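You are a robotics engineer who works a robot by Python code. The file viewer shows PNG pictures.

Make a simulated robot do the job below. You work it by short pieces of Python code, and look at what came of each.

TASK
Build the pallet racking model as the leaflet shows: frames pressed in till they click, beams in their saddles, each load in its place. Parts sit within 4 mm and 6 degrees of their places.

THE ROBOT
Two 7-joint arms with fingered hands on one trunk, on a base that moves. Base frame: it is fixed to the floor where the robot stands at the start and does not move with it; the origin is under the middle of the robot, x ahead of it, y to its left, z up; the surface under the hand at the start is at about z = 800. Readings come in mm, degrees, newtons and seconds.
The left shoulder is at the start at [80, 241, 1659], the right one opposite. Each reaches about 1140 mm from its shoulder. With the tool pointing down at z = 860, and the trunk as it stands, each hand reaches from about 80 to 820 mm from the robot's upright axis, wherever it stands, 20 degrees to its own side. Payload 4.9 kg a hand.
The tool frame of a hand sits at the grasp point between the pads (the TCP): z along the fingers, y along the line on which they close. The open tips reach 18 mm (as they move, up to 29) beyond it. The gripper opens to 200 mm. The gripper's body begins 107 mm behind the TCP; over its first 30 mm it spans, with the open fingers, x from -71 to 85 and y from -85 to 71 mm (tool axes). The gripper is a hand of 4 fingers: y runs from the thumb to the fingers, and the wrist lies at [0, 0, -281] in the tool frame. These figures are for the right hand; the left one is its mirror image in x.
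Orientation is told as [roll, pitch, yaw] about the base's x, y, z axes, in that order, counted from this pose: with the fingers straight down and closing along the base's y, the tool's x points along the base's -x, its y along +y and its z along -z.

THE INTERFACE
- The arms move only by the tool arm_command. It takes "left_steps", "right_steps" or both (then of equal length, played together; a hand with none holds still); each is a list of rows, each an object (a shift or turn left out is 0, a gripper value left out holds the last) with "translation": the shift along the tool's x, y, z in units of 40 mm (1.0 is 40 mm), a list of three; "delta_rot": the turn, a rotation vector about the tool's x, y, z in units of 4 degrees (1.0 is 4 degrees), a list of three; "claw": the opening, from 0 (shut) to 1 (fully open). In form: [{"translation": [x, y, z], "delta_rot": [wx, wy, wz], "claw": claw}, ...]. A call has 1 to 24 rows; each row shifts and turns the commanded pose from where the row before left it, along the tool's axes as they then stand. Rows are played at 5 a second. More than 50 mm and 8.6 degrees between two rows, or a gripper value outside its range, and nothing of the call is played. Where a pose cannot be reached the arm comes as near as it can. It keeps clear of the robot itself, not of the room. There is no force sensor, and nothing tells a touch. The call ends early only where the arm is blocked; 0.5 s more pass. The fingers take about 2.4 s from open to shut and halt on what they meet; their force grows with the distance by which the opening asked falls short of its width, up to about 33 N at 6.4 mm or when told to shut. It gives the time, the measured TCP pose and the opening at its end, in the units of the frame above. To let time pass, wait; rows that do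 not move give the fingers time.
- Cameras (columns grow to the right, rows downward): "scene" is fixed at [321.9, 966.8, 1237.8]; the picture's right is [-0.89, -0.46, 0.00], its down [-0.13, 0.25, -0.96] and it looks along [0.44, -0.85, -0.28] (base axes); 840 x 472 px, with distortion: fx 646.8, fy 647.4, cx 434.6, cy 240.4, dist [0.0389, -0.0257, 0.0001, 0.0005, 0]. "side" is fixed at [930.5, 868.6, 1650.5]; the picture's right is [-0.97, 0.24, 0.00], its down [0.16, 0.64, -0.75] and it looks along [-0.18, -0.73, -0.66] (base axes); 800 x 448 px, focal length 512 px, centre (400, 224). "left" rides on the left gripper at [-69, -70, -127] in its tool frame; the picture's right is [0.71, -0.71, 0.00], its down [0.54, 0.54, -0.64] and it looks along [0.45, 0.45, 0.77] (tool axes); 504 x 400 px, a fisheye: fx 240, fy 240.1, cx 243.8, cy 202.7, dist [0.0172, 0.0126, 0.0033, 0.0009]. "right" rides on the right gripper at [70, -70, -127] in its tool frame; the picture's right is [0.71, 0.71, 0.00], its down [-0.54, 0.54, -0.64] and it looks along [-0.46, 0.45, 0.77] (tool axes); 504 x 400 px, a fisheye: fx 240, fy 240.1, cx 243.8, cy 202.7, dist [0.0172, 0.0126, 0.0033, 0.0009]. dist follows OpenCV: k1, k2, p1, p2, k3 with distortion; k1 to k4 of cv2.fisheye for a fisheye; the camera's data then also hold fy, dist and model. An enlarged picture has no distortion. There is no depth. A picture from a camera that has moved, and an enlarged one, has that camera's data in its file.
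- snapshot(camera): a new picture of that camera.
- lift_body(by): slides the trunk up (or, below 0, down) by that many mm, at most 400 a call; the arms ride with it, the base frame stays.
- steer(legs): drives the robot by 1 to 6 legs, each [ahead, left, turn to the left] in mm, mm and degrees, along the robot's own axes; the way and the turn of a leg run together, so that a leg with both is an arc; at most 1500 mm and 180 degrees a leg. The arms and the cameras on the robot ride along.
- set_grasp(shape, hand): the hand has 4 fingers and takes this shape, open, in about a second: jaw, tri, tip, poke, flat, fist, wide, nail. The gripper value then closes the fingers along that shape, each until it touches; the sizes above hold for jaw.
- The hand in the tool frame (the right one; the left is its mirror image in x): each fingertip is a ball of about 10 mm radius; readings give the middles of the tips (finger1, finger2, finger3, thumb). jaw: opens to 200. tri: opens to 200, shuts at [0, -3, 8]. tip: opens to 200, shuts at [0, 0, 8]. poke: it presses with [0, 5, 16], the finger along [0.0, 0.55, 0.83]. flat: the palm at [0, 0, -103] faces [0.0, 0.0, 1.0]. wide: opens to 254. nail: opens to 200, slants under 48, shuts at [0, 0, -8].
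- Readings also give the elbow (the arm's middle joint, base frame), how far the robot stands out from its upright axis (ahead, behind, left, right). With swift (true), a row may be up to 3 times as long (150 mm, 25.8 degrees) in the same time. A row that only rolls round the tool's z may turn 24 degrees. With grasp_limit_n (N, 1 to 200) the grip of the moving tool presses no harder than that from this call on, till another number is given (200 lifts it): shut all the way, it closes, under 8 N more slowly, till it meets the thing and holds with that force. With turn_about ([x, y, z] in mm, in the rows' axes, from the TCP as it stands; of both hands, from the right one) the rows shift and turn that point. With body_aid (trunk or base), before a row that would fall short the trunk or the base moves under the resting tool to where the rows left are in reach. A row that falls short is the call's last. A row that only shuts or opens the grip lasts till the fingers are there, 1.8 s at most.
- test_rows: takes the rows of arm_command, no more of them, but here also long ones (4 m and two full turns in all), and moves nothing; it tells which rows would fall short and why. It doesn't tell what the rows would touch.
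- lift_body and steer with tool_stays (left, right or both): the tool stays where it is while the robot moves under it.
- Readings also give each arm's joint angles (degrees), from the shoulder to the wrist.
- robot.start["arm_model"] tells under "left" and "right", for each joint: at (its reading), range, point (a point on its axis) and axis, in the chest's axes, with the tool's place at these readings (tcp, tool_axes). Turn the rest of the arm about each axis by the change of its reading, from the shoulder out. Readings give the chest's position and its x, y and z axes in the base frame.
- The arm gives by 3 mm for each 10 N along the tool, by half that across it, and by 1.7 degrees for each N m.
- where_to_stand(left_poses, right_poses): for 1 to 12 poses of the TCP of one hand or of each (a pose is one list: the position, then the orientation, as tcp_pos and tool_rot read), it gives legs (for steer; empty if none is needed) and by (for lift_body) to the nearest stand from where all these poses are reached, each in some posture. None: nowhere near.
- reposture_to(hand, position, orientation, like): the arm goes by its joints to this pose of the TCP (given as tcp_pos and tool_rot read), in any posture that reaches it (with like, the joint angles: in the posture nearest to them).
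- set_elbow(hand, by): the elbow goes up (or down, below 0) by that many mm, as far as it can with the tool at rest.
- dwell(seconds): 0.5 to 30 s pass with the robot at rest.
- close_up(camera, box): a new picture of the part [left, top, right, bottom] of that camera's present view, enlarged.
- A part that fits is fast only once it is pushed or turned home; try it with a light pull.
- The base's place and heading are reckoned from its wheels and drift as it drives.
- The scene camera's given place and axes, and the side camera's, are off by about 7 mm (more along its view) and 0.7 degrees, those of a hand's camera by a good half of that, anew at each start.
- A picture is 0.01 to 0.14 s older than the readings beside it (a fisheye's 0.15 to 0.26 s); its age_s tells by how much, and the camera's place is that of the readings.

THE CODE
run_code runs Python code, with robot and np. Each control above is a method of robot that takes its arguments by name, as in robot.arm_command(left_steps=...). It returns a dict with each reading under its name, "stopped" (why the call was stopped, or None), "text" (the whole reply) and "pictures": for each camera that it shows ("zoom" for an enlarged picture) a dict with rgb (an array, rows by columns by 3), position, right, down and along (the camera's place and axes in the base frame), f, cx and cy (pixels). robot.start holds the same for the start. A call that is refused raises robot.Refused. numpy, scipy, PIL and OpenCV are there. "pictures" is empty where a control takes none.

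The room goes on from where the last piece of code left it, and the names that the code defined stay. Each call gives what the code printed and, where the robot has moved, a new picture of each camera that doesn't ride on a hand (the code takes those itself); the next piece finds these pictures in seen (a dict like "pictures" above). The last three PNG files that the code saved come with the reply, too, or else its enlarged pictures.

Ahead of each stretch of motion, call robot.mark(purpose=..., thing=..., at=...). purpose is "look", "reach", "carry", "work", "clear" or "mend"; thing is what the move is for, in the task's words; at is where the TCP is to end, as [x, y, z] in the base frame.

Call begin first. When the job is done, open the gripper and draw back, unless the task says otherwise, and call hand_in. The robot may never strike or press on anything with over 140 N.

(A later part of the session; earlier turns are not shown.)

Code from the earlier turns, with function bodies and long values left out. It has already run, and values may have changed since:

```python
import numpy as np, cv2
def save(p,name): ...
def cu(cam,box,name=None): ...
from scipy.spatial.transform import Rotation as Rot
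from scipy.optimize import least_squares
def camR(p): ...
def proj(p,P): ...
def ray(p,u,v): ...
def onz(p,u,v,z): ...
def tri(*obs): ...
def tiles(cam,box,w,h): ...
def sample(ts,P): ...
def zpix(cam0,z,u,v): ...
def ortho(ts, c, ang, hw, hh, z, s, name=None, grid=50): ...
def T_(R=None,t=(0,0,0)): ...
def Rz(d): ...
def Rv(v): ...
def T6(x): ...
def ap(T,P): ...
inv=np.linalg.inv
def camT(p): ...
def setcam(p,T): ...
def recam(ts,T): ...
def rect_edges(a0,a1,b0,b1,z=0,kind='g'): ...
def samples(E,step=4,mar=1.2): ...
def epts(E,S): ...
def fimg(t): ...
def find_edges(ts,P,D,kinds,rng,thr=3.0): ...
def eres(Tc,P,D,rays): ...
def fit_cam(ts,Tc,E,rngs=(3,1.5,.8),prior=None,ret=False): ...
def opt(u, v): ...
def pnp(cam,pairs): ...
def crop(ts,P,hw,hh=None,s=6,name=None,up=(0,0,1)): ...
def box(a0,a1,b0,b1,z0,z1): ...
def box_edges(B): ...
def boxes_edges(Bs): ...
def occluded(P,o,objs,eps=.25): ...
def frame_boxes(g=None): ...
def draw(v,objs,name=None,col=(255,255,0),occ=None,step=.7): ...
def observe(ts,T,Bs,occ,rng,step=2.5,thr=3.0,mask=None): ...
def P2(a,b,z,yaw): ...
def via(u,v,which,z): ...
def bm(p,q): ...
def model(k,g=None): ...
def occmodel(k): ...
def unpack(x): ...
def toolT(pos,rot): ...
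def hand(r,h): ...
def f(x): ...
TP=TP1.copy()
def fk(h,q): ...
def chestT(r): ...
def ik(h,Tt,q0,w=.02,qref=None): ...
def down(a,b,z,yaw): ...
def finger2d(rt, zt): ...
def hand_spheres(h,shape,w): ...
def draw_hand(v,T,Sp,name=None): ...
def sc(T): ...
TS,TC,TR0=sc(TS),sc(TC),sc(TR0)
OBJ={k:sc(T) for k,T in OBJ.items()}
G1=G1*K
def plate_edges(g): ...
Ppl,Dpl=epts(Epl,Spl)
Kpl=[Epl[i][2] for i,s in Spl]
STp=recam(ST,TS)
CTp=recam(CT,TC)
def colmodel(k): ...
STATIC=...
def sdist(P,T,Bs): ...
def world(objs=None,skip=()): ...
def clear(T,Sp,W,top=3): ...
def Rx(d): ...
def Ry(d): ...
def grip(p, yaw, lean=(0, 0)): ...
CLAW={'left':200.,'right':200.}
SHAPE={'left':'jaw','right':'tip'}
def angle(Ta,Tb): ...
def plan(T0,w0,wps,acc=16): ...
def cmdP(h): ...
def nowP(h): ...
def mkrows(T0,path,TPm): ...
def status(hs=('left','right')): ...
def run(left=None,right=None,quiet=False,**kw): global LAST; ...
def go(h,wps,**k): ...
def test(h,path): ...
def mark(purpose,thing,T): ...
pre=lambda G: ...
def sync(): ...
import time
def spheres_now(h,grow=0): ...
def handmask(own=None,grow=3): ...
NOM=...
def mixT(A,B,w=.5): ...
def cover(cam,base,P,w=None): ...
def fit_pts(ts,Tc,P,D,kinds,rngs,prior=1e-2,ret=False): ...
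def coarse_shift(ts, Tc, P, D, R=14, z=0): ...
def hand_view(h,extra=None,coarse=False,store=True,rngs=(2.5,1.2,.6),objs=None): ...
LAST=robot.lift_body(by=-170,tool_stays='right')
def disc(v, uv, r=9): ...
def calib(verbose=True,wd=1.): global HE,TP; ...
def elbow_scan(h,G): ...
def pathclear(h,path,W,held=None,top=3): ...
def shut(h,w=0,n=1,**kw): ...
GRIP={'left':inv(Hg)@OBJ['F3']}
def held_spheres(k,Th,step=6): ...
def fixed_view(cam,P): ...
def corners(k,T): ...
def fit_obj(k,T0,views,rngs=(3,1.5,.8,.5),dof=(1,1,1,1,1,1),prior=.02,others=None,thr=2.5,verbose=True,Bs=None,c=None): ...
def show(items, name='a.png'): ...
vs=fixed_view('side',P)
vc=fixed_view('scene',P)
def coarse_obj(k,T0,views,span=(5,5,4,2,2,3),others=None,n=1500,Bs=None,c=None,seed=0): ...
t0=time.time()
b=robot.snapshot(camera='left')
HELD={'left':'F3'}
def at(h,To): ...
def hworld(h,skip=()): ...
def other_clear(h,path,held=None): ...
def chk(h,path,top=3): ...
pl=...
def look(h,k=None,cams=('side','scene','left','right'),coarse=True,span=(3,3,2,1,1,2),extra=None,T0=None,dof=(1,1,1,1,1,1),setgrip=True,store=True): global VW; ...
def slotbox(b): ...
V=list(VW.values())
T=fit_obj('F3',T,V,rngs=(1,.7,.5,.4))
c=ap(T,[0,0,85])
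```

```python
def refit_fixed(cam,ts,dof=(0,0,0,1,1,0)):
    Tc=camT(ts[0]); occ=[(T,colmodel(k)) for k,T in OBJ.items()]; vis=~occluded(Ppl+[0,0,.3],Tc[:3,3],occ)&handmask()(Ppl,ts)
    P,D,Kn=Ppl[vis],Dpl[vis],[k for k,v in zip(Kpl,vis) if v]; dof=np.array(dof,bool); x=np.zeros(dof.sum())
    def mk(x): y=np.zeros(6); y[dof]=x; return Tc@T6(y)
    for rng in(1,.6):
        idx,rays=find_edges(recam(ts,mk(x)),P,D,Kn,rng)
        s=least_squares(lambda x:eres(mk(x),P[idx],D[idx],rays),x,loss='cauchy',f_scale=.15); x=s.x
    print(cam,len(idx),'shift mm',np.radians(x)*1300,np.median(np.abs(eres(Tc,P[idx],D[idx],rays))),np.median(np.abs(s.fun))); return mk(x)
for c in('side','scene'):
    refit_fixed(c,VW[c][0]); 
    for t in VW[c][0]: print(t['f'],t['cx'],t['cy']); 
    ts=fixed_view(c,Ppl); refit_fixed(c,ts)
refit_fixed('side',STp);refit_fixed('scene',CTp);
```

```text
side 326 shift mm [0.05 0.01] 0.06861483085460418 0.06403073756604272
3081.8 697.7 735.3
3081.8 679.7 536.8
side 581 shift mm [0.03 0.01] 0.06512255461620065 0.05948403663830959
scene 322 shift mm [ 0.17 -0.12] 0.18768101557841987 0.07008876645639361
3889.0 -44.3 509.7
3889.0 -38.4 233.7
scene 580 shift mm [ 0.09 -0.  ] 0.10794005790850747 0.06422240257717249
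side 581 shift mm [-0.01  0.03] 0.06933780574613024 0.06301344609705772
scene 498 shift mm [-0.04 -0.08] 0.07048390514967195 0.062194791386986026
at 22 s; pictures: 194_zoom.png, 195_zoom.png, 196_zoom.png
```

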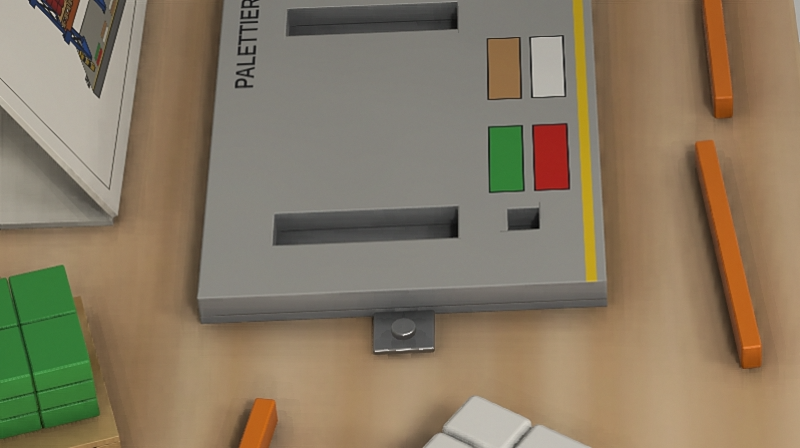

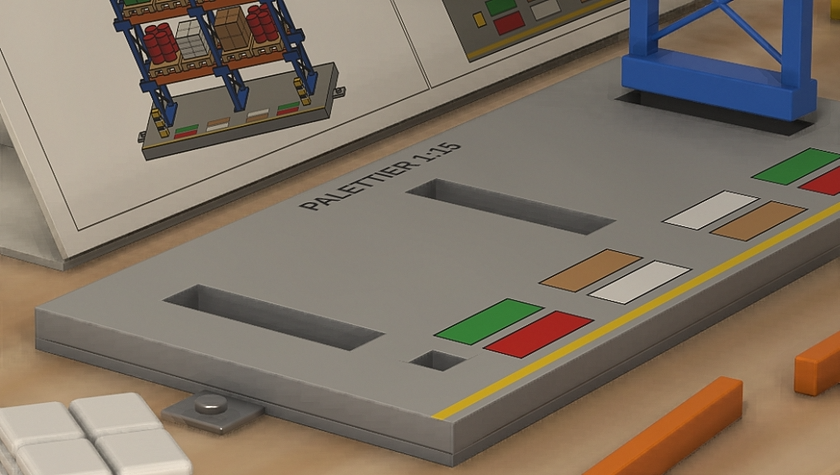

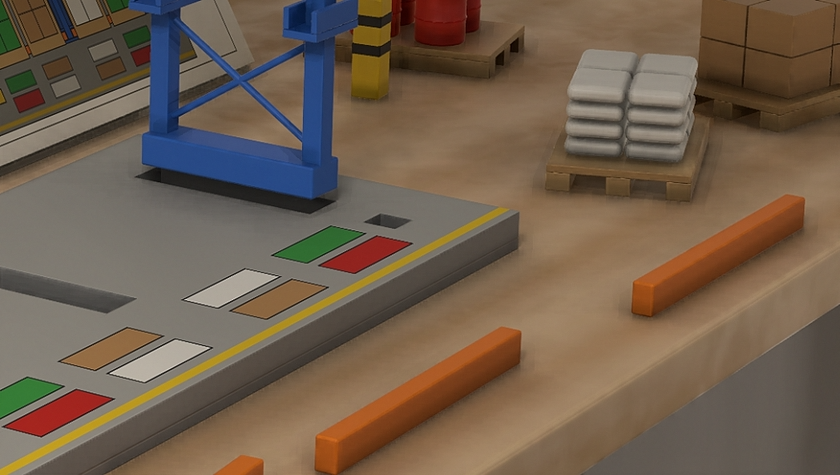

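```python
def nudge(h,Tnow,Ttar,n=None,w=None,v=4):
    G=Ttar@inv(Tnow)@cmdP(h); n=n or max(2,int(np.ceil(np.linalg.norm(G[:3,3]-cmdP(h)[:3,3])/v)))
    return [(mixT(cmdP(h),G,(i+1)/n),CLAW[h] if w is None else w) for i in range(n)]
Tm=T.copy(); Tm[0,3]+=.1
run(left=nudge('left',Tm,P2(0,-132,14,0)))
T=look('left')
show([(v[0],(0,-132,15),55,50,4.5,[(T,model('F3')),slotbox(-132)]) for v in VW.values()])
```

```text
t 23.1 rows 2
left tcp [   0.51 -131.32  185.64] rpy [   0.93   -1.   -135.  ] err [ 1.2   2.31 -0.25] [-0.15  0.01  0.  ] w 17.4 q [-14.0, 62.0, -78.0, 72.0, 60.0, -91.0, 38.0] elbow [-92. 283. 474.]
left view 10 tiles 533 / 536 med 0.048 tcp by camera - by reading [0.9  0.7  0.34] [-0.2  -0.04  0.06]
right view 6 tiles 245 / 246 med 0.06 tcp by camera - by reading [-0.63  0.49  0.13] [ 0.03 -0.12  0.02]
F3 at [   1.4  -131.92   13.58] rpy [-0.28 -0.38 -0.07] moved [ 0.06 -0.13 -0.24 -0.07 -0.08 -0.08] [(1049, 0.18), (971, 0.12), (624, 0.18), (250, 0.17)]
in-hand change [-0.06 -1.93 -0.17] [-0.16 -0.25 -0.07]
at 23 s; pictures: scene, side, a.png
```

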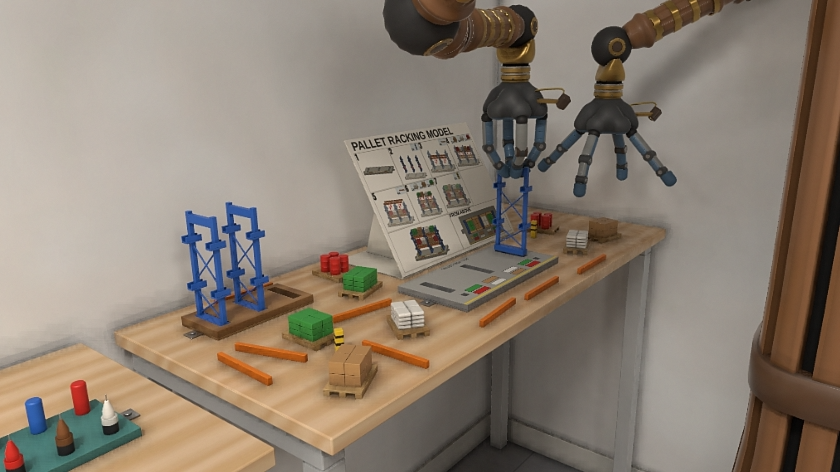

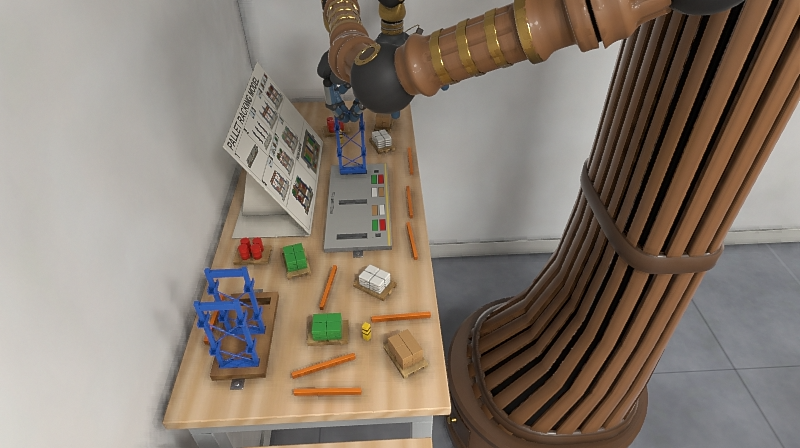

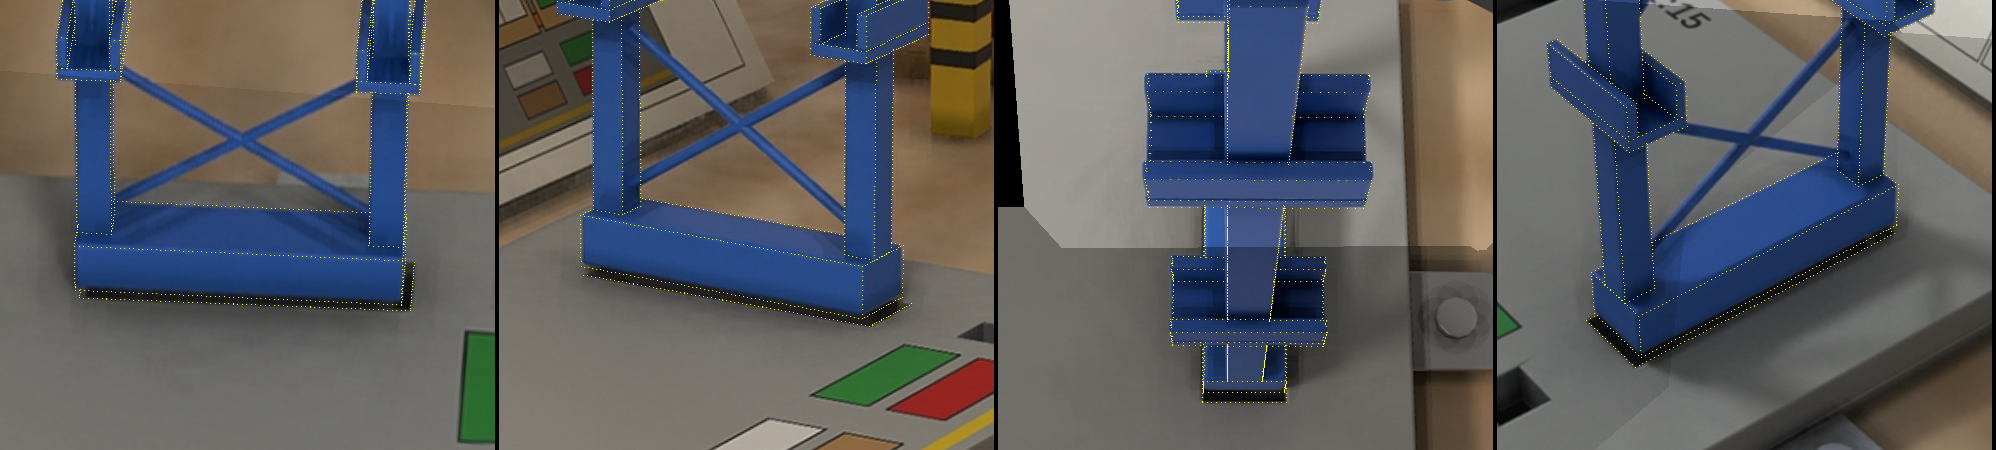

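```python
b=robot.snapshot(camera='left'); print(b['text'],b['taken'],b['pictures']['left']['age_s'],(inv(TP)@camT(b['pictures']['left'])@inv(NOM['left']))[:3,3],nowP('left')[:3,3],LAST['chest position'],LAST['chest axes'])
T=look('left',coarse=False,store=False)
V=list(VW.values())
for combo in(('side','scene'),('scene','right'),('side','right'),('left','right'),('left','scene')):
    print(combo,end=' '); fit_obj('F3',T,[VW[c] for c in combo],rngs=(1,.7,.5,.4))
```

```text
taken  0.186 [  -1.8  -130.68  184.6 ] [   0.51 -131.32  185.64] [315.3, 103.6, 1488.2] [[0.9827, -0.1852, -0.0036], [0.1852, 0.9827, 0.0035], [0.0029, -0.0041, 1.0]]
left view 10 tiles 538 / 538 med 0.051 tcp by camera - by reading [0.95 0.69 0.29] [-0.2  -0.03  0.06]
right view 6 tiles 245 / 245 med 0.046 tcp by camera - by reading [-0.49  0.27  0.07] [ 0.09 -0.1   0.04]
F3 at [   1.4  -131.92   13.59] rpy [-0.27 -0.38 -0.02] moved [ 0.01 -0.    0.    0.    0.01  0.05] [(1046, 0.17), (963, 0.11), (608, 0.16), (252, 0.18)]
in-hand change [ 0. -0.  0.] [0.   0.01 0.05]
('side', 'scene') F3 at [   1.49 -132.05   13.46] rpy [-0.23 -0.39  0.07] moved [ 0.06 -0.21 -0.13  0.05 -0.01  0.08] [(1038, 0.15), (965, 0.08)]
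('scene', 'right') F3 at [   1.32 -131.78   13.61] rpy [-0.32 -0.45 -0.01] moved [-0.19  0.2   0.02 -0.04 -0.07  0.01] [(965, 0.08), (265, 0.15)]
('side', 'right') F3 at [   1.44 -131.11   13.8 ] rpy [-0.11 -0.37  0.08] moved [0.04 0.54 0.21 0.17 0.   0.1 ] [(1027, 0.14), (289, 0.15)]
('left', 'right') F3 at [   1.21 -131.92   14.9 ] rpy [-0.36 -0.45 -0.13] moved [-0.31  0.12  1.31 -0.08 -0.07 -0.11] [(619, 0.12), (274, 0.11)]
('left', 'scene') F3 at [   1.41 -131.94   13.62] rpy [-0.32 -0.43  0.03] moved [-0.07  0.05  0.03 -0.05 -0.05  0.05] [(583, 0.15), (966, 0.09)]
at 23 s; pictures: 241_zoom.png, 242_zoom.png, 243_zoom.png
```

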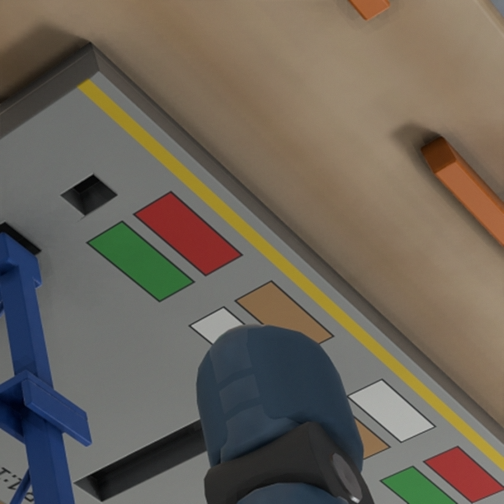

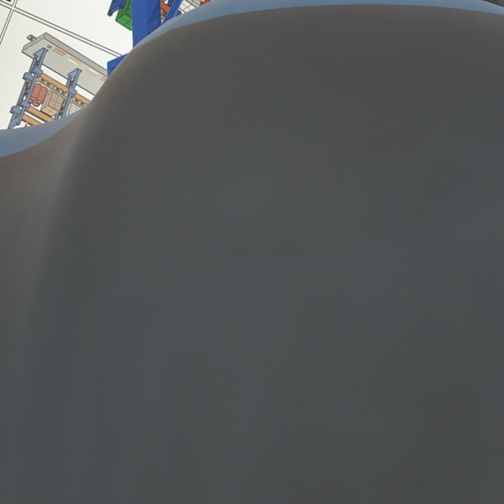

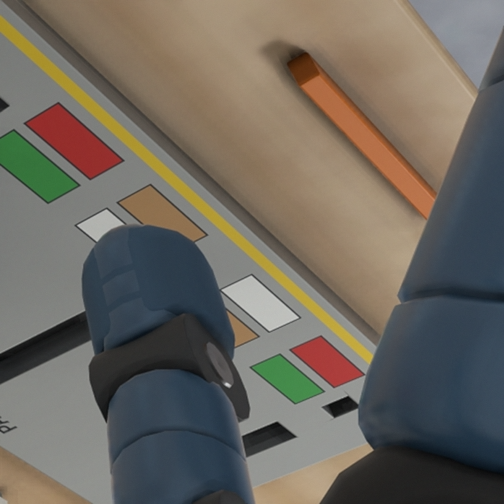

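```python
Tt=T.copy(); Tt[:3,3]=[0.05,-132,12.7]
run(left=nudge('left',T,Tt)); time.sleep(1)
T=look('left',coarse=False)
show([(v[0],(0,-132,15),55,50,4.5,[(T,model('F3')),slotbox(-132)]) for v in VW.values()])
```

```text
t 24.0 rows 2
left tcp [  -1.77 -131.65  185.24] rpy [   1.03   -1.1  -135.  ] err [0.27 2.07 0.24] [-0.25 -0.09  0.  ] w 17.4 q [-14.0, 62.0, -78.0, 73.0, 60.0, -91.0, 38.0] elbow [-97. 286. 471.]
left view 11 tiles 528 / 528 med 0.047 tcp by camera - by reading [0.57 0.78 0.04] [ 0.03 -0.02 -0.01]
right view 6 tiles 245 / 245 med 0.047 tcp by camera - by reading [-0.67  0.28 -0.04] [ 0.04 -0.14  0.03]
F3 at [  -0.58 -132.04   12.97] rpy [-0.37 -0.28  0.03] moved [ 0.46  0.56 -0.21  0.05  0.1   0.04] [(1063, 0.18), (977, 0.1), (598, 0.11), (277, 0.18)]
in-hand change [ 0.3   0.63 -0.21] [0.05 0.1  0.04]
at 24 s; pictures: scene, side, a.png
```

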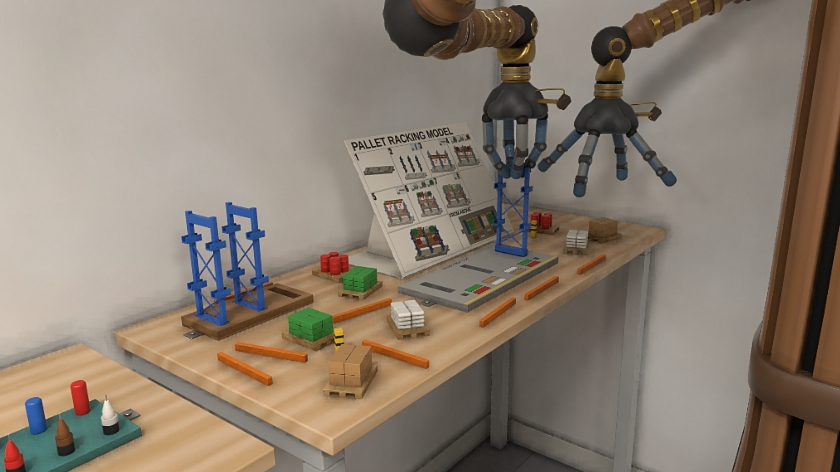

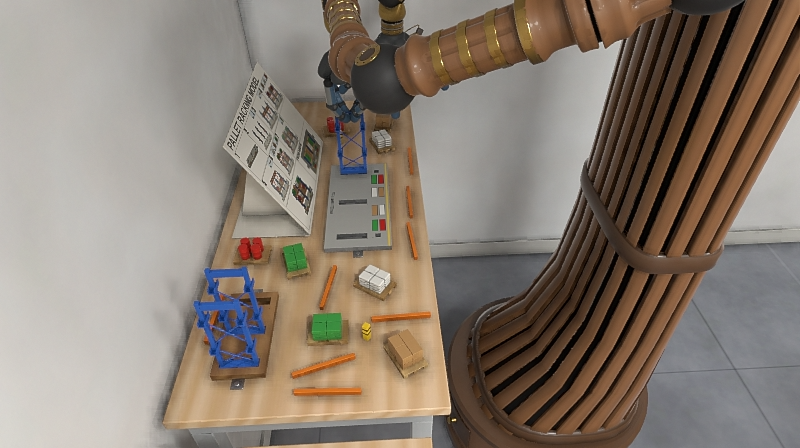

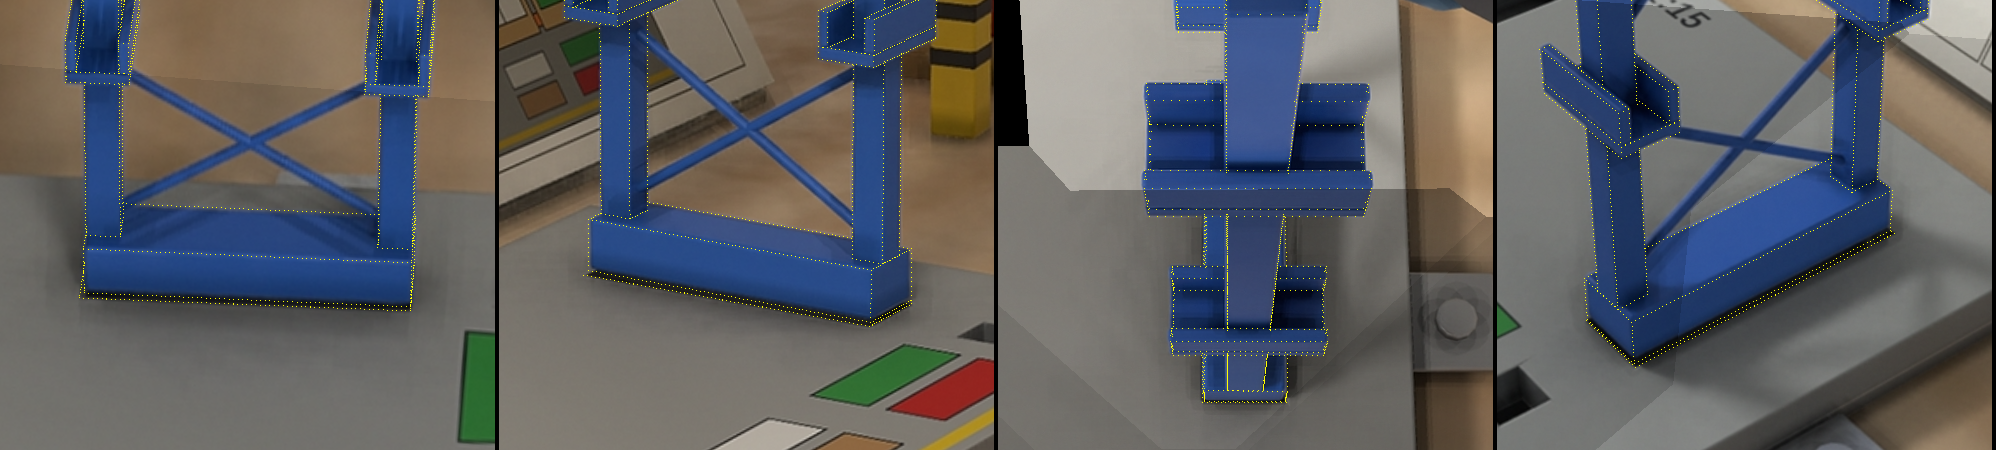

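```python
def rel(h,ds,w=None):
    T=cmdP(h); out=[]
    for d in ds: T=T_(t=d)@T; out.append((T,CLAW[h] if w is None else w))
    return out
mark('work','frame',at('left',P2(0,-132,0,0)))
run(left=rel('left',[(.45,0,-.5),(0,0,-1.5),(0,0,-2),(0,0,-2)])); time.sleep(1)
T=look('left',span=(2,2,5,1,1,1))
show([(v[0],(0,-132,15),55,50,4.5,[(T,model('F3')),slotbox(-132)]) for v in VW.values()])
```

```text
t 25.3 rows 4
left tcp [  -1.71 -131.94  179.54] rpy [   0.93   -1.   -135.1 ] err [-0.12  1.77  0.54] [-0.15  0.01  0.1 ] w 17.4 q [-14.0, 62.0, -78.0, 72.0, 60.0, -90.0, 37.0] elbow [-92. 283. 470.]
left view 10 tiles 531 / 533 med 0.058 tcp by camera - by reading [ 0.29  0.39 -0.96] [-0.06  0.01  0.07]
right view 6 tiles 244 / 245 med 0.047 tcp by camera - by reading [-0.59  0.45  0.4 ] [-0.01 -0.09  0.02]
F3 at [  -0.37 -132.52    6.68] rpy [-0.17 -0.21  0.24] moved [ 0.04 -0.1  -0.15 -0.08 -0.01 -0.03] [(1018, 0.16), (958, 0.09), (616, 0.15), (269, 0.16)]
in-hand change [ 0.15 -0.6  -0.6 ] [0.06 0.06 0.31]
at 25 s; pictures: scene, side, a.png
```

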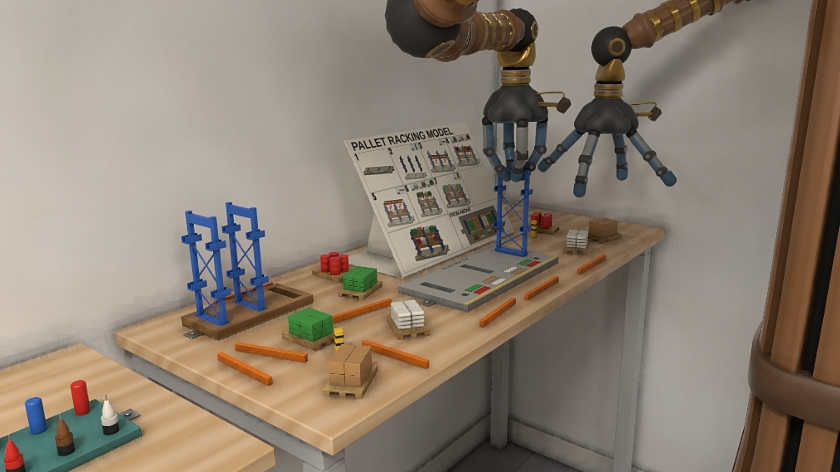

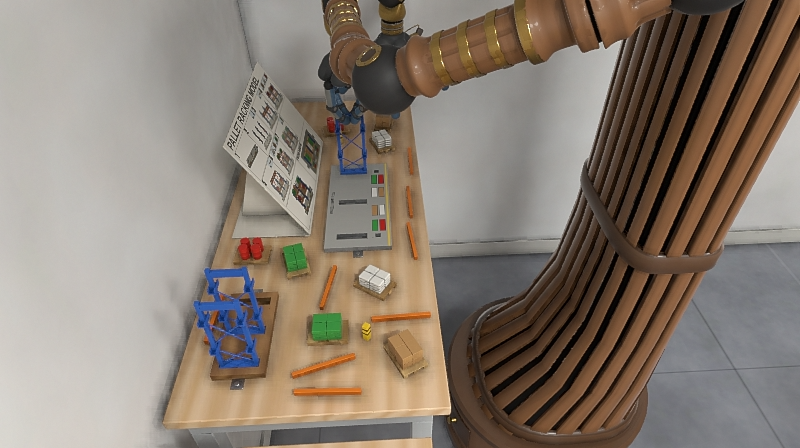

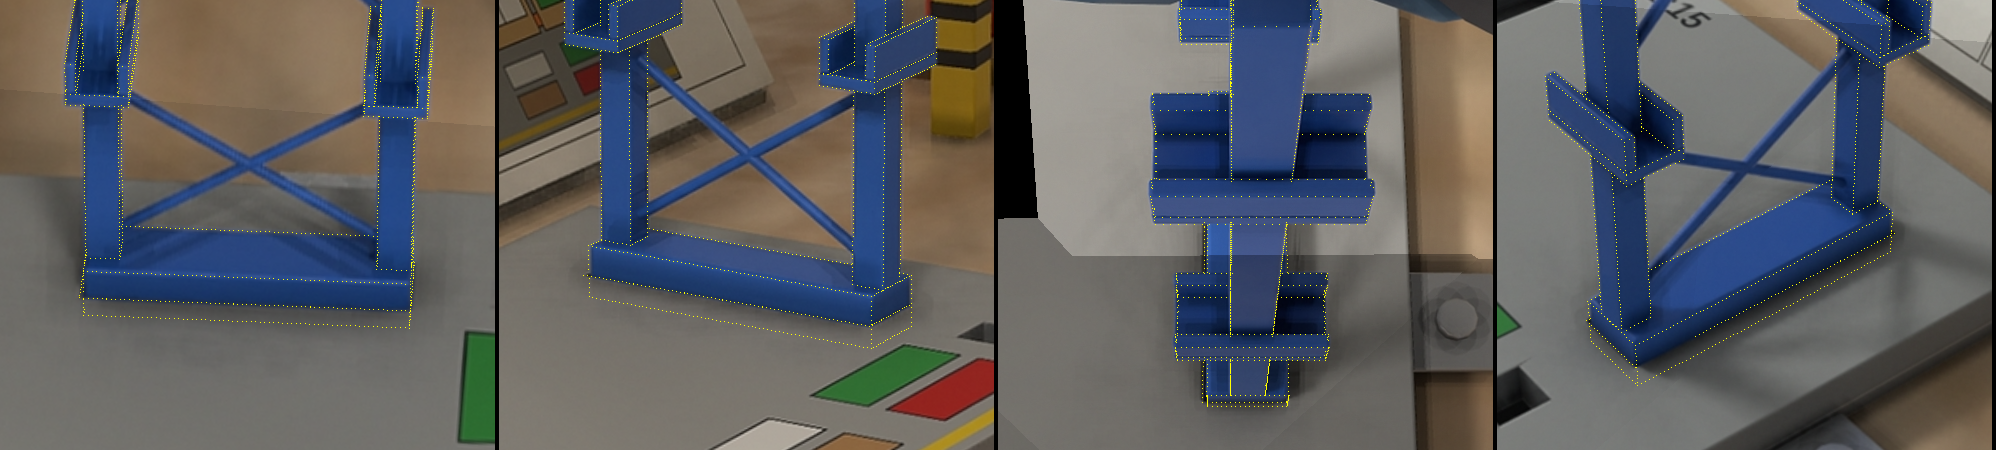

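```python
run(left=rel('left',[(0,0,-3),(0,0,-3),(0,0,-2.5),(0,0,-2),(0,0,-1.5)])); time.sleep(1); print(LAST['left_fingertips'])
T=look('left',span=(1,1,6,1,1,1),store=False)
show([(v[0],(0,-132,15),55,50,4.5,[(T,model('F3')),slotbox(-132)]) for v in VW.values()])
```

```text
t 26.8 rows 5
left tcp [  -0.46 -132.62  174.44] rpy [   1.03   -1.1  -135.  ] err [1.13 1.09 7.44] [-0.25 -0.09  0.  ] w 17.5 q [-14.0, 62.0, -78.0, 71.0, 60.0, -89.0, 37.0] elbow [-97. 283. 470.]
[[-13.1, 1.5, 5.4], [-1.9, 12.6, 6.0], [12.1, -2.5, 4.4], [0.2, -13.8, 4.8]]
left view 10 tiles 527 / 528 med 0.052 tcp by camera - by reading [ 0.57  1.07 -1.29] [-0.12 -0.    0.02]
right view 6 tiles 227 / 228 med 0.042 tcp by camera - by reading [-0.53  0.4   0.91] [-0.   -0.03  0.03]
F3 at [   0.01 -132.32    1.59] rpy [-0.09 -0.    0.32] moved [ 0.03 -0.06 -0.13  0.03  0.04  0.09] [(1046, 0.15), (951, 0.08), (613, 0.14), (282, 0.17)]
in-hand change [-0.87  1.31  0.03] [ 0.22  0.21 -0.02]
at 27 s; pictures: scene, side, a.png
```

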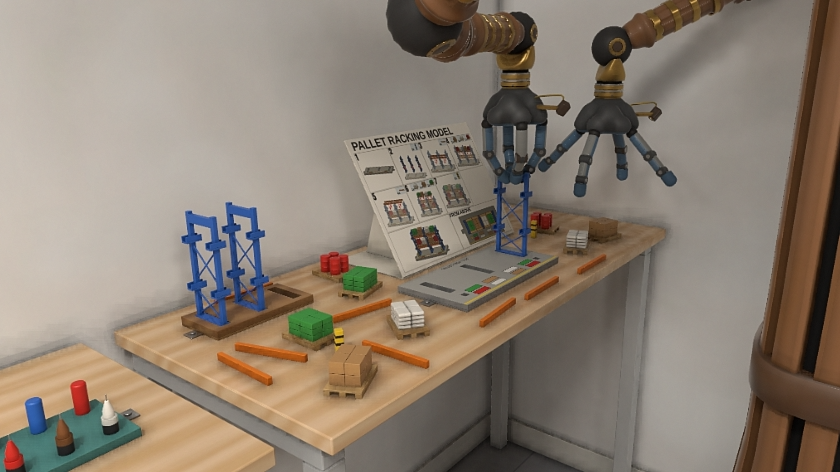

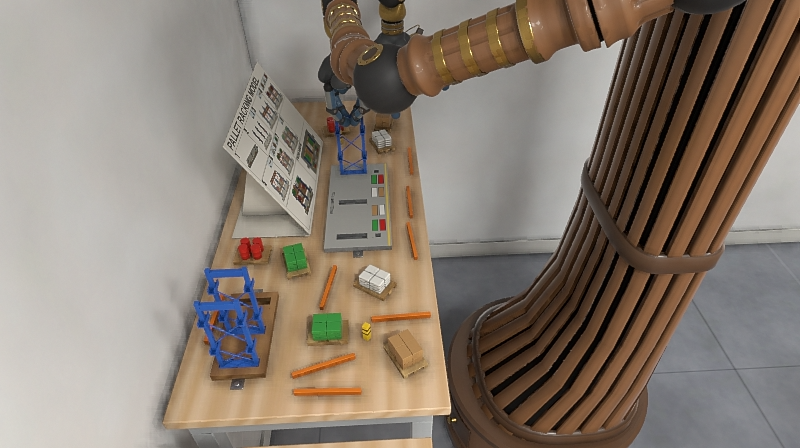

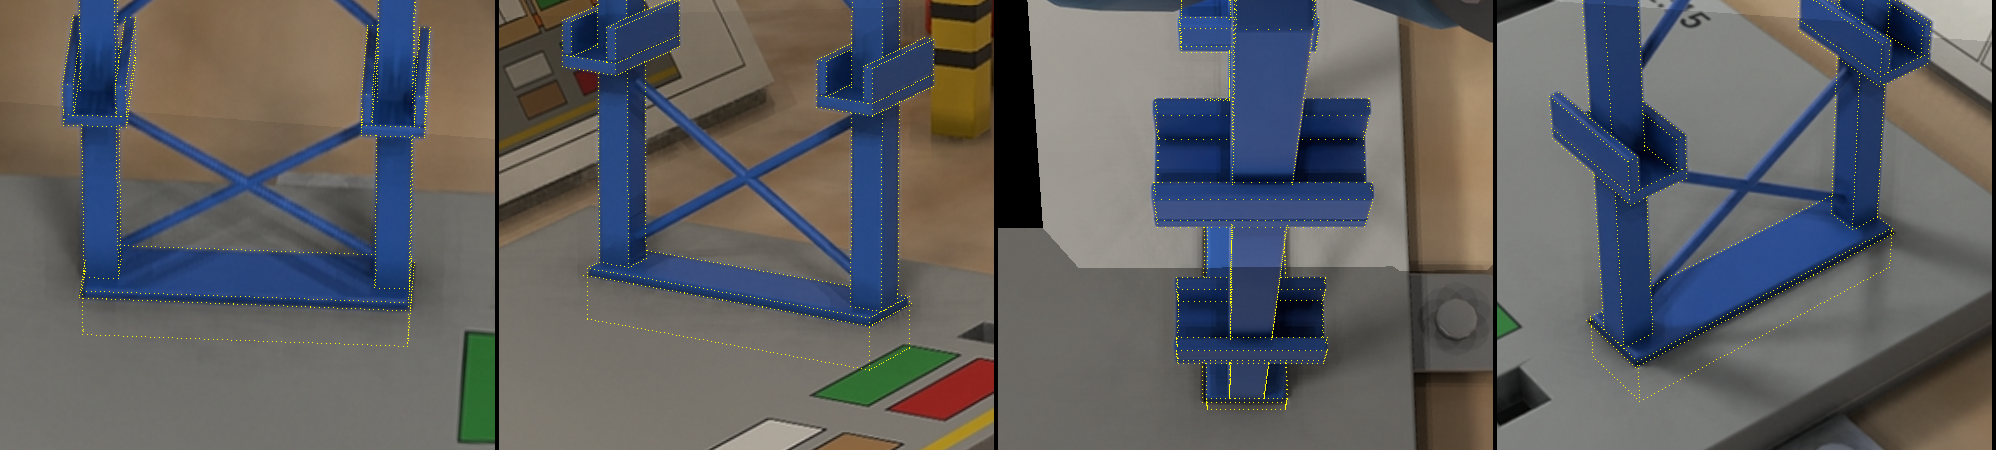

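```python
run(left=rel('left',[(0,0,4),(0,0,3.5),(0,0,2.5)])); time.sleep(1); print(LAST['left_fingertips'])
T=look('left',span=(1,1,5,1,1,1),store=False,cams=('side','scene'))
```

```text
t 27.9 rows 3
left tcp [  -0.77 -132.07  174.64] rpy [   0.93   -1.1  -135.  ] err [ 0.82  1.64 -2.36] [-0.15 -0.09  0.  ] w 17.4 q [-14.0, 62.0, -78.0, 72.0, 60.0, -90.0, 37.0] elbow [-94. 282. 473.]
[[-13.1, 1.5, 5.4], [-1.9, 12.6, 6.0], [12.1, -2.5, 4.4], [0.2, -13.8, 4.8]]
F3 at [  -0.04 -132.24    1.51] rpy [-0.02  0.03  0.38] moved [ 0.03 -0.09 -0.16 -0.15 -0.02 -0.08] [(1049, 0.15), (945, 0.08)]
in-hand change [ 0.47 -0.69 -0.28] [-0.   -0.04  0.06]
at 28 s; pictures: scene, side, 319_zoom.png, 320_zoom.png, 321_zoom.png
```

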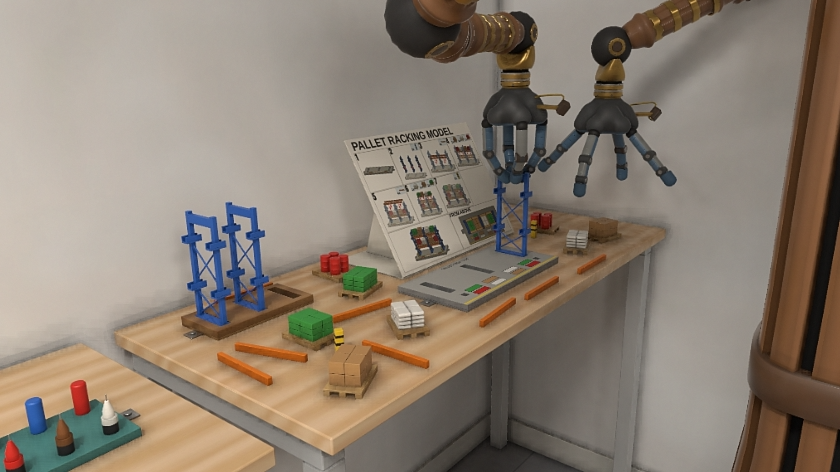

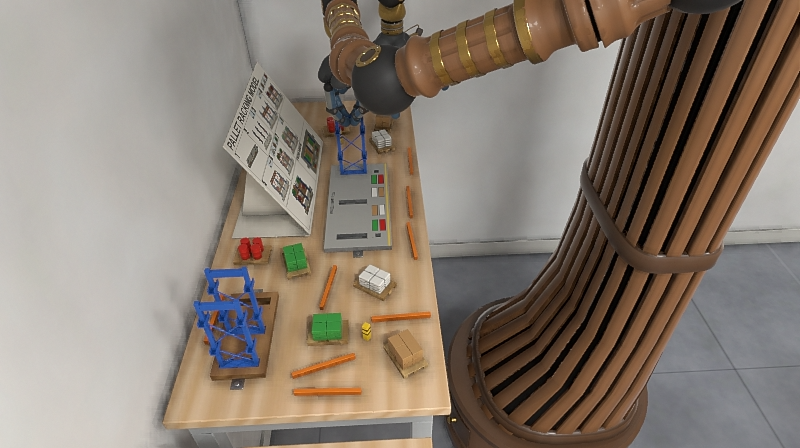

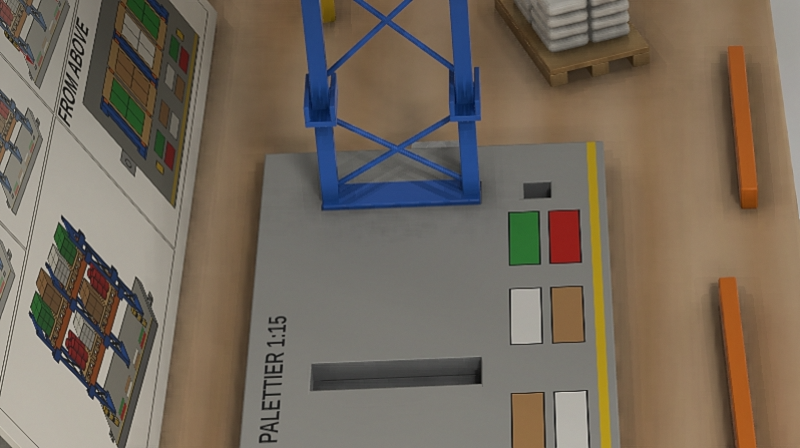

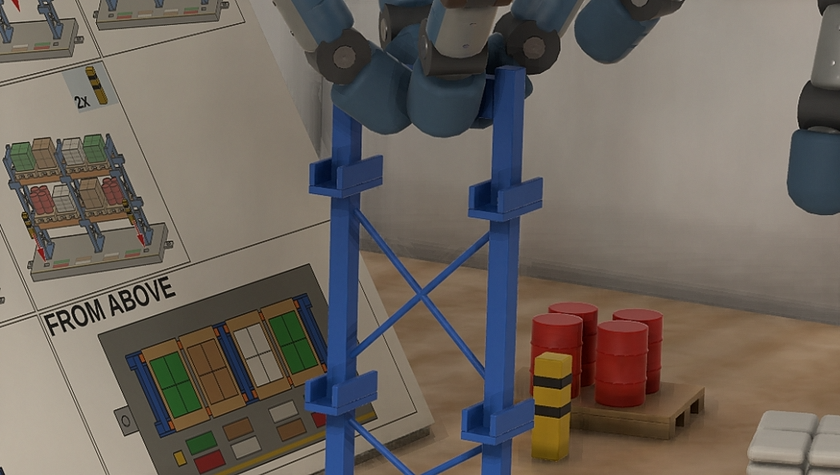

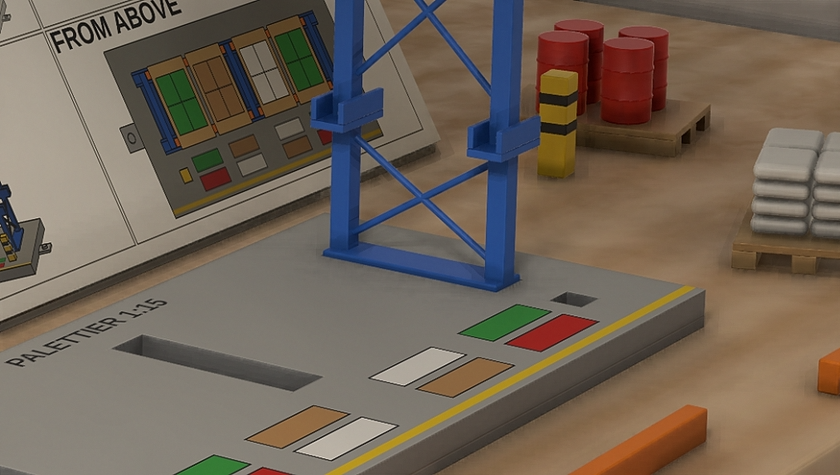

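```python
calib()
HELD['left']=None
mark('clear','frame',grip((0,-132,215),-135))
p0=rel('left',[(0,0,-3)]); p0+=[(p0[-1][0],44)]
run(left=p0); sync()
G=grip((204.8,399.5,170),-135); mark('reach','frame',G)
pl=go('left',[(grip((0,-132,225),-135),None,30,25),(grip((60,170,240),-135),None,46,150),(grip((204.8,399.5,228),-135),None,46,25),(G,None,20,0)])
chk('left',pl); run(left=pl); sync(); time.sleep(1)
tl,v=hand_view('left'); z=cu('left',[160,110,320,270],'b.png')
```

```text
TP [ 819.45 -169.45  813.21] [  0.03   0.01 -10.69] HE [ 0.36  0.21  2.61 -0.08  0.16 -0.1 ] [-2.54 -4.31 -9.7   0.03  0.39 -0.23] scale 1.002 rms 0.56 14
t 29.6 rows 2
left tcp [  -0.81 -131.4   174.75] rpy [   0.93   -1.11 -134.91] err [0.73 2.13 0.54] [-0.16 -0.09 -0.1 ] w 44.7 q [-14.0, 62.0, -78.0, 71.0, 60.0, -90.0, 37.0] elbow [-94. 282. 473.]
left 19 rows [(8.4, 'F3', 2.5, 0), (8.7, 'F2', 2.5, 18), (23.9, 'F1', 3.0, 18)] other hand 62.6
t 33.9 rows 19
left tcp [205.95 399.77 178.65] rpy [   0.03   -0.11 -135.01] err [1.15 0.27 0.65] [-0.03 -0.11  0.01] w 43.9 q [39.0, 63.0, -84.0, 82.0, 62.0, -91.0, -4.0] elbow [-135.  642.  473.]
left view 1 tiles 113 / 579 med 0.017 tcp by camera - by reading [-0.33 -1.35 -0.78] [-0.02  0.05  0.01]
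at 34 s; pictures: scene, side, b.png
```

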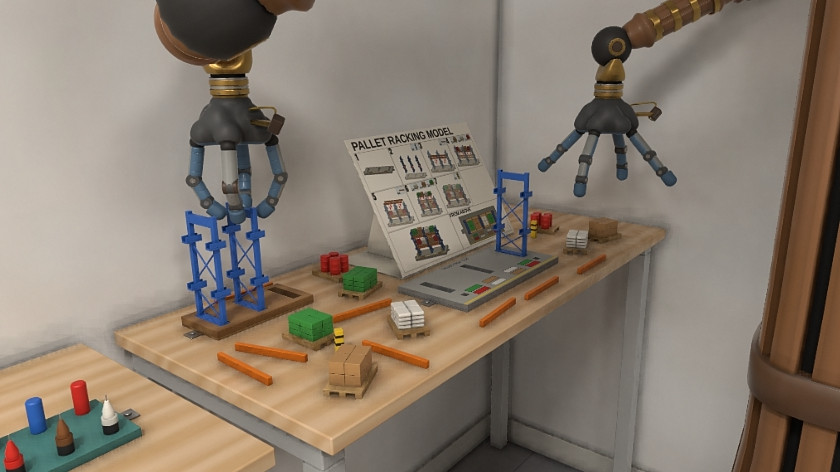

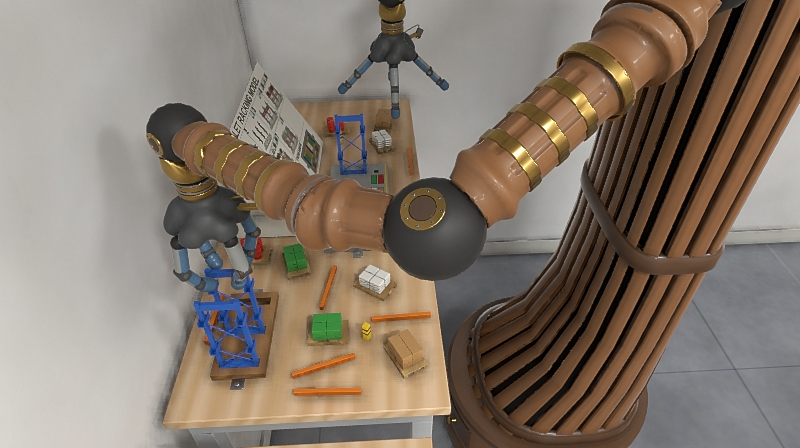

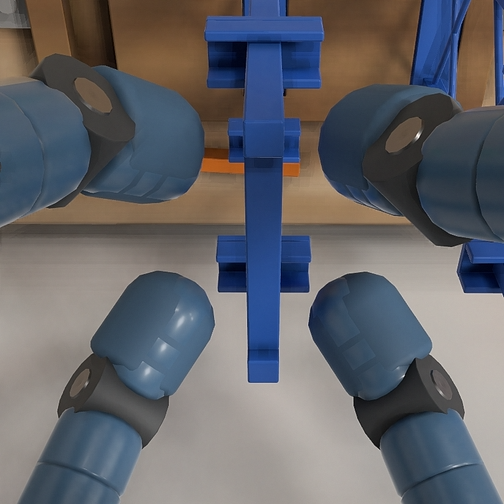

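```python
def take_frame(k,b):
    shut('left',quiet=True); GRIP['left']=inv(nowP('left'))@T_(t=(0,0,2.5))@OBJ[k]; HELD['left']=k
    mark('carry','frame',at('left',P2(0,b,18,0))); p=OBJ[k][:3,3]
    pl=go('left',[(at('left',P2(p[0],p[1],22,0)),None,12,4),(at('left',P2(p[0],p[1],66,0)),None,35,22),(at('left',P2(25,b+170,68,0)),None,46,120),(at('left',P2(0,b,62,0)),None,46,35),(at('left',P2(0,b,19,0)),None,20,0)])
    chk('left',pl); run(left=pl); sync(); time.sleep(1.5)
    T=look('left',span=(7,7,4,2,2,3))
    show([(v[0],(0,b,15),55,50,4.5,[(T,model(k)),slotbox(b)]) for v in VW.values()]); return T
T=take_frame('F2',0)
```

```text
[[-13.8, 3.3, 6.3], [-1.8, 12.7, 6.2], [10.6, -2.3, 6.8], [0.4, -12.8, 5.4]]
left 17 rows [(0.1, 'held-holder', 0), (7.0, 'held-plate', 16), (15.4, 'held-table', 0)] other hand 179.4
t 40.0 rows 17
left tcp [ -0.75  -1.22 192.29] rpy [  -0.07   -0.01 -135.21] err [-1.74 -1.19 -1.16] [ 0.1   0.1  -0.06] w 13.6 q [5.0, 61.0, -86.0, 92.0, 61.0, -94.0, 40.0] elbow [-79. 411. 463.]
left view 9 tiles 457 / 460 med 0.039 tcp by camera - by reading [-0.41  0.89 -1.31] [-0.04 -0.02 -0.01]
right view 4 tiles 244 / 244 med 0.057 tcp by camera - by reading [ 1.1   1.09 -0.74] [ 0.06 -0.01  0.04]
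F2 at [ 1.11  1.83 17.43] rpy [ 0.71 -1.3   0.87] moved [ 0.11  0.05 -0.33  0.04  0.04 -0.3 ] [(565, 0.17), (976, 0.09), (633, 0.15)]
in-hand change [ 2.85  2.59 -0.42] [ 0.58 -1.29  0.81]
at 40 s; pictures: scene, side, a.png
```

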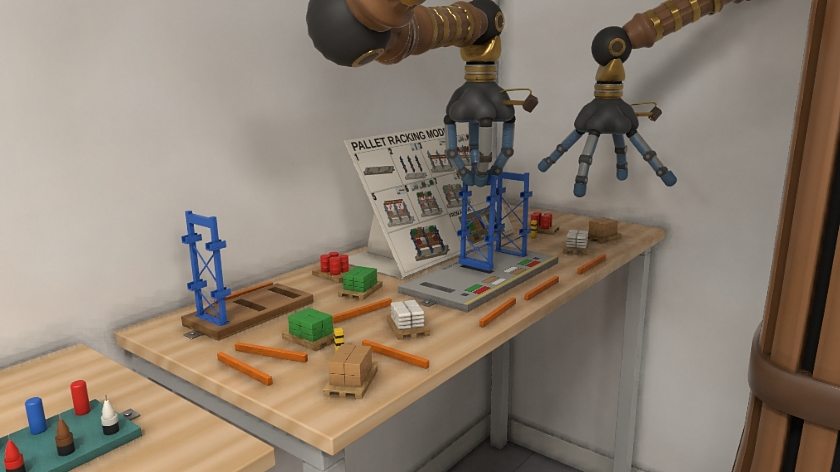

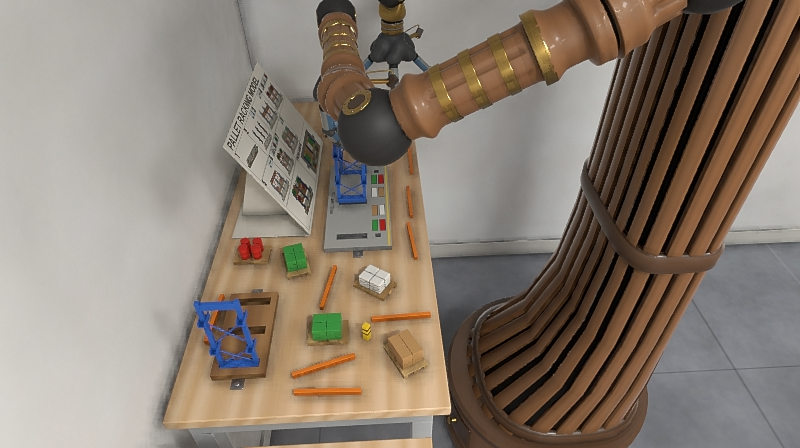

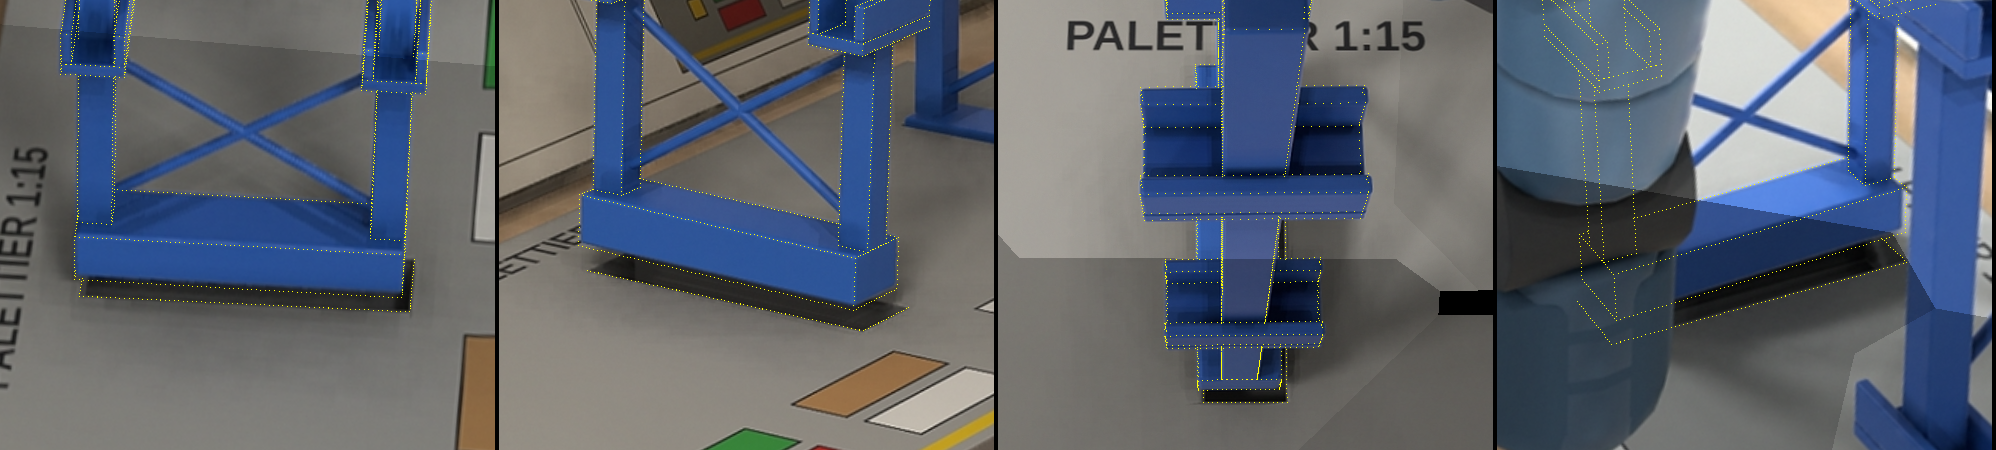

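```python
def footerr(T,b):
    p=ap(T,[0,0,-12]); y=Rot.from_matrix(T[:3,:3]).as_euler('xyz',degrees=True)[2]; return p[0],p[1]-b,y,p[2]
def seat_frame(k,b,T):
    cams=('side','scene','left')
    run(left=nudge('left',T,P2(0,b,13.8,0)),quiet=True); time.sleep(1); T=look('left',cams=cams); e=footerr(T,b); print('foot',np.array(e))
    for i in range(2):
        if abs(e[0])<.7 and abs(e[1])<.55 and abs(e[2])<.45: break
        Tt=T_(t=(-e[0]*.8,-e[1]*.8,-max(0,e[3]-1.1)))@T@T_(Rz(-e[2])); run(left=nudge('left',T,Tt),quiet=True); time.sleep(1); T=look('left',cams=cams,coarse=False); e=footerr(T,b); print('foot',np.array(e))
    mark('work','frame',at('left',P2(0,b,1.5,0)))
    run(left=rel('left',[(-e[0]*.7,-e[1]*.7,-.5),(0,0,-1.5),(0,0,-2),(0,0,-2)])); time.sleep(1)
    T=look('left',span=(2,2,5,1,1,1),cams=cams,store=False); return T
T=seat_frame('F2',0,T)
show([(v[0],(0,0,15),55,50,4.5,[(T,model('F3')),slotbox(0)]) for v in VW.values()])
```

```text
left view 9 tiles 459 / 463 med 0.037 tcp by camera - by reading [0.1  0.18 1.3 ] [-0.07 -0.02 -0.06]
F2 at [ 1.31 -0.28 13.53] rpy [ 0.01  0.   -0.17] moved [ 0.    0.18 -0.19  0.1   0.05  0.04] [(445, 0.17), (970, 0.09), (623, 0.15)]
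in-hand change [ 0.25 -0.55  1.43] [ 0.05  0.09 -0.24]
foot [ 1.31 -0.27 -0.17  1.53]
left view 9 tiles 457 / 459 med 0.046 tcp by camera - by reading [ 0.45  0.36 -1.14] [-0.13  0.05  0.01]
F2 at [ 0.66 -0.65 13.74] rpy [-0.14 -0.19 -0.08] moved [ 1.01  0.27 -0.99 -0.14 -0.05  0.18] [(495, 0.21), (975, 0.1), (620, 0.14)]
in-hand change [ 1.08  0.05 -0.99] [-0.14 -0.05  0.18]
foot [ 0.7  -0.67 -0.08  1.74]
left view 8 tiles 462 / 465 med 0.041 tcp by camera - by reading [ 0.78  0.31 -0.88] [-0.   -0.01  0.03]
F2 at [ 0.36 -0.03 13.35] rpy [-0.04 -0.01 -0.18] moved [-0.93 -0.54  0.41  0.16  0.1  -0.1 ] [(479, 0.15), (974, 0.1), (635, 0.12)]
in-hand change [-1.09 -0.29  0.41] [ 0.16  0.1  -0.1 ]
foot [ 0.36 -0.04 -0.18  1.35]
t 44.0 rows 4
left tcp [  1.     1.34 181.09] rpy [  -0.27   -1.31 -136.11] err [ 0.8   1.4  -0.53] [-0.18  0.13  0.28] w 14.1 q [5.0, 60.0, -86.0, 91.0, 61.0, -93.0, 37.0] elbow [-83. 414. 453.]
left view 9 tiles 455 / 456 med 0.037 tcp by camera - by reading [ 1.05  0.23 -1.34] [ 0.01  0.17 -0.04]
F2 at [-0.39  0.29  7.05] rpy [-0.03 -0.01  0.09] moved [ 0.06 -0.04 -0.09 -0.06 -0.01  0.05] [(459, 0.15), (963, 0.09), (595, 0.14)]
in-hand change [-0.25 -0.97  0.  ] [-0.05  0.08  0.27]
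at 44 s; pictures: scene, side, a.png
```

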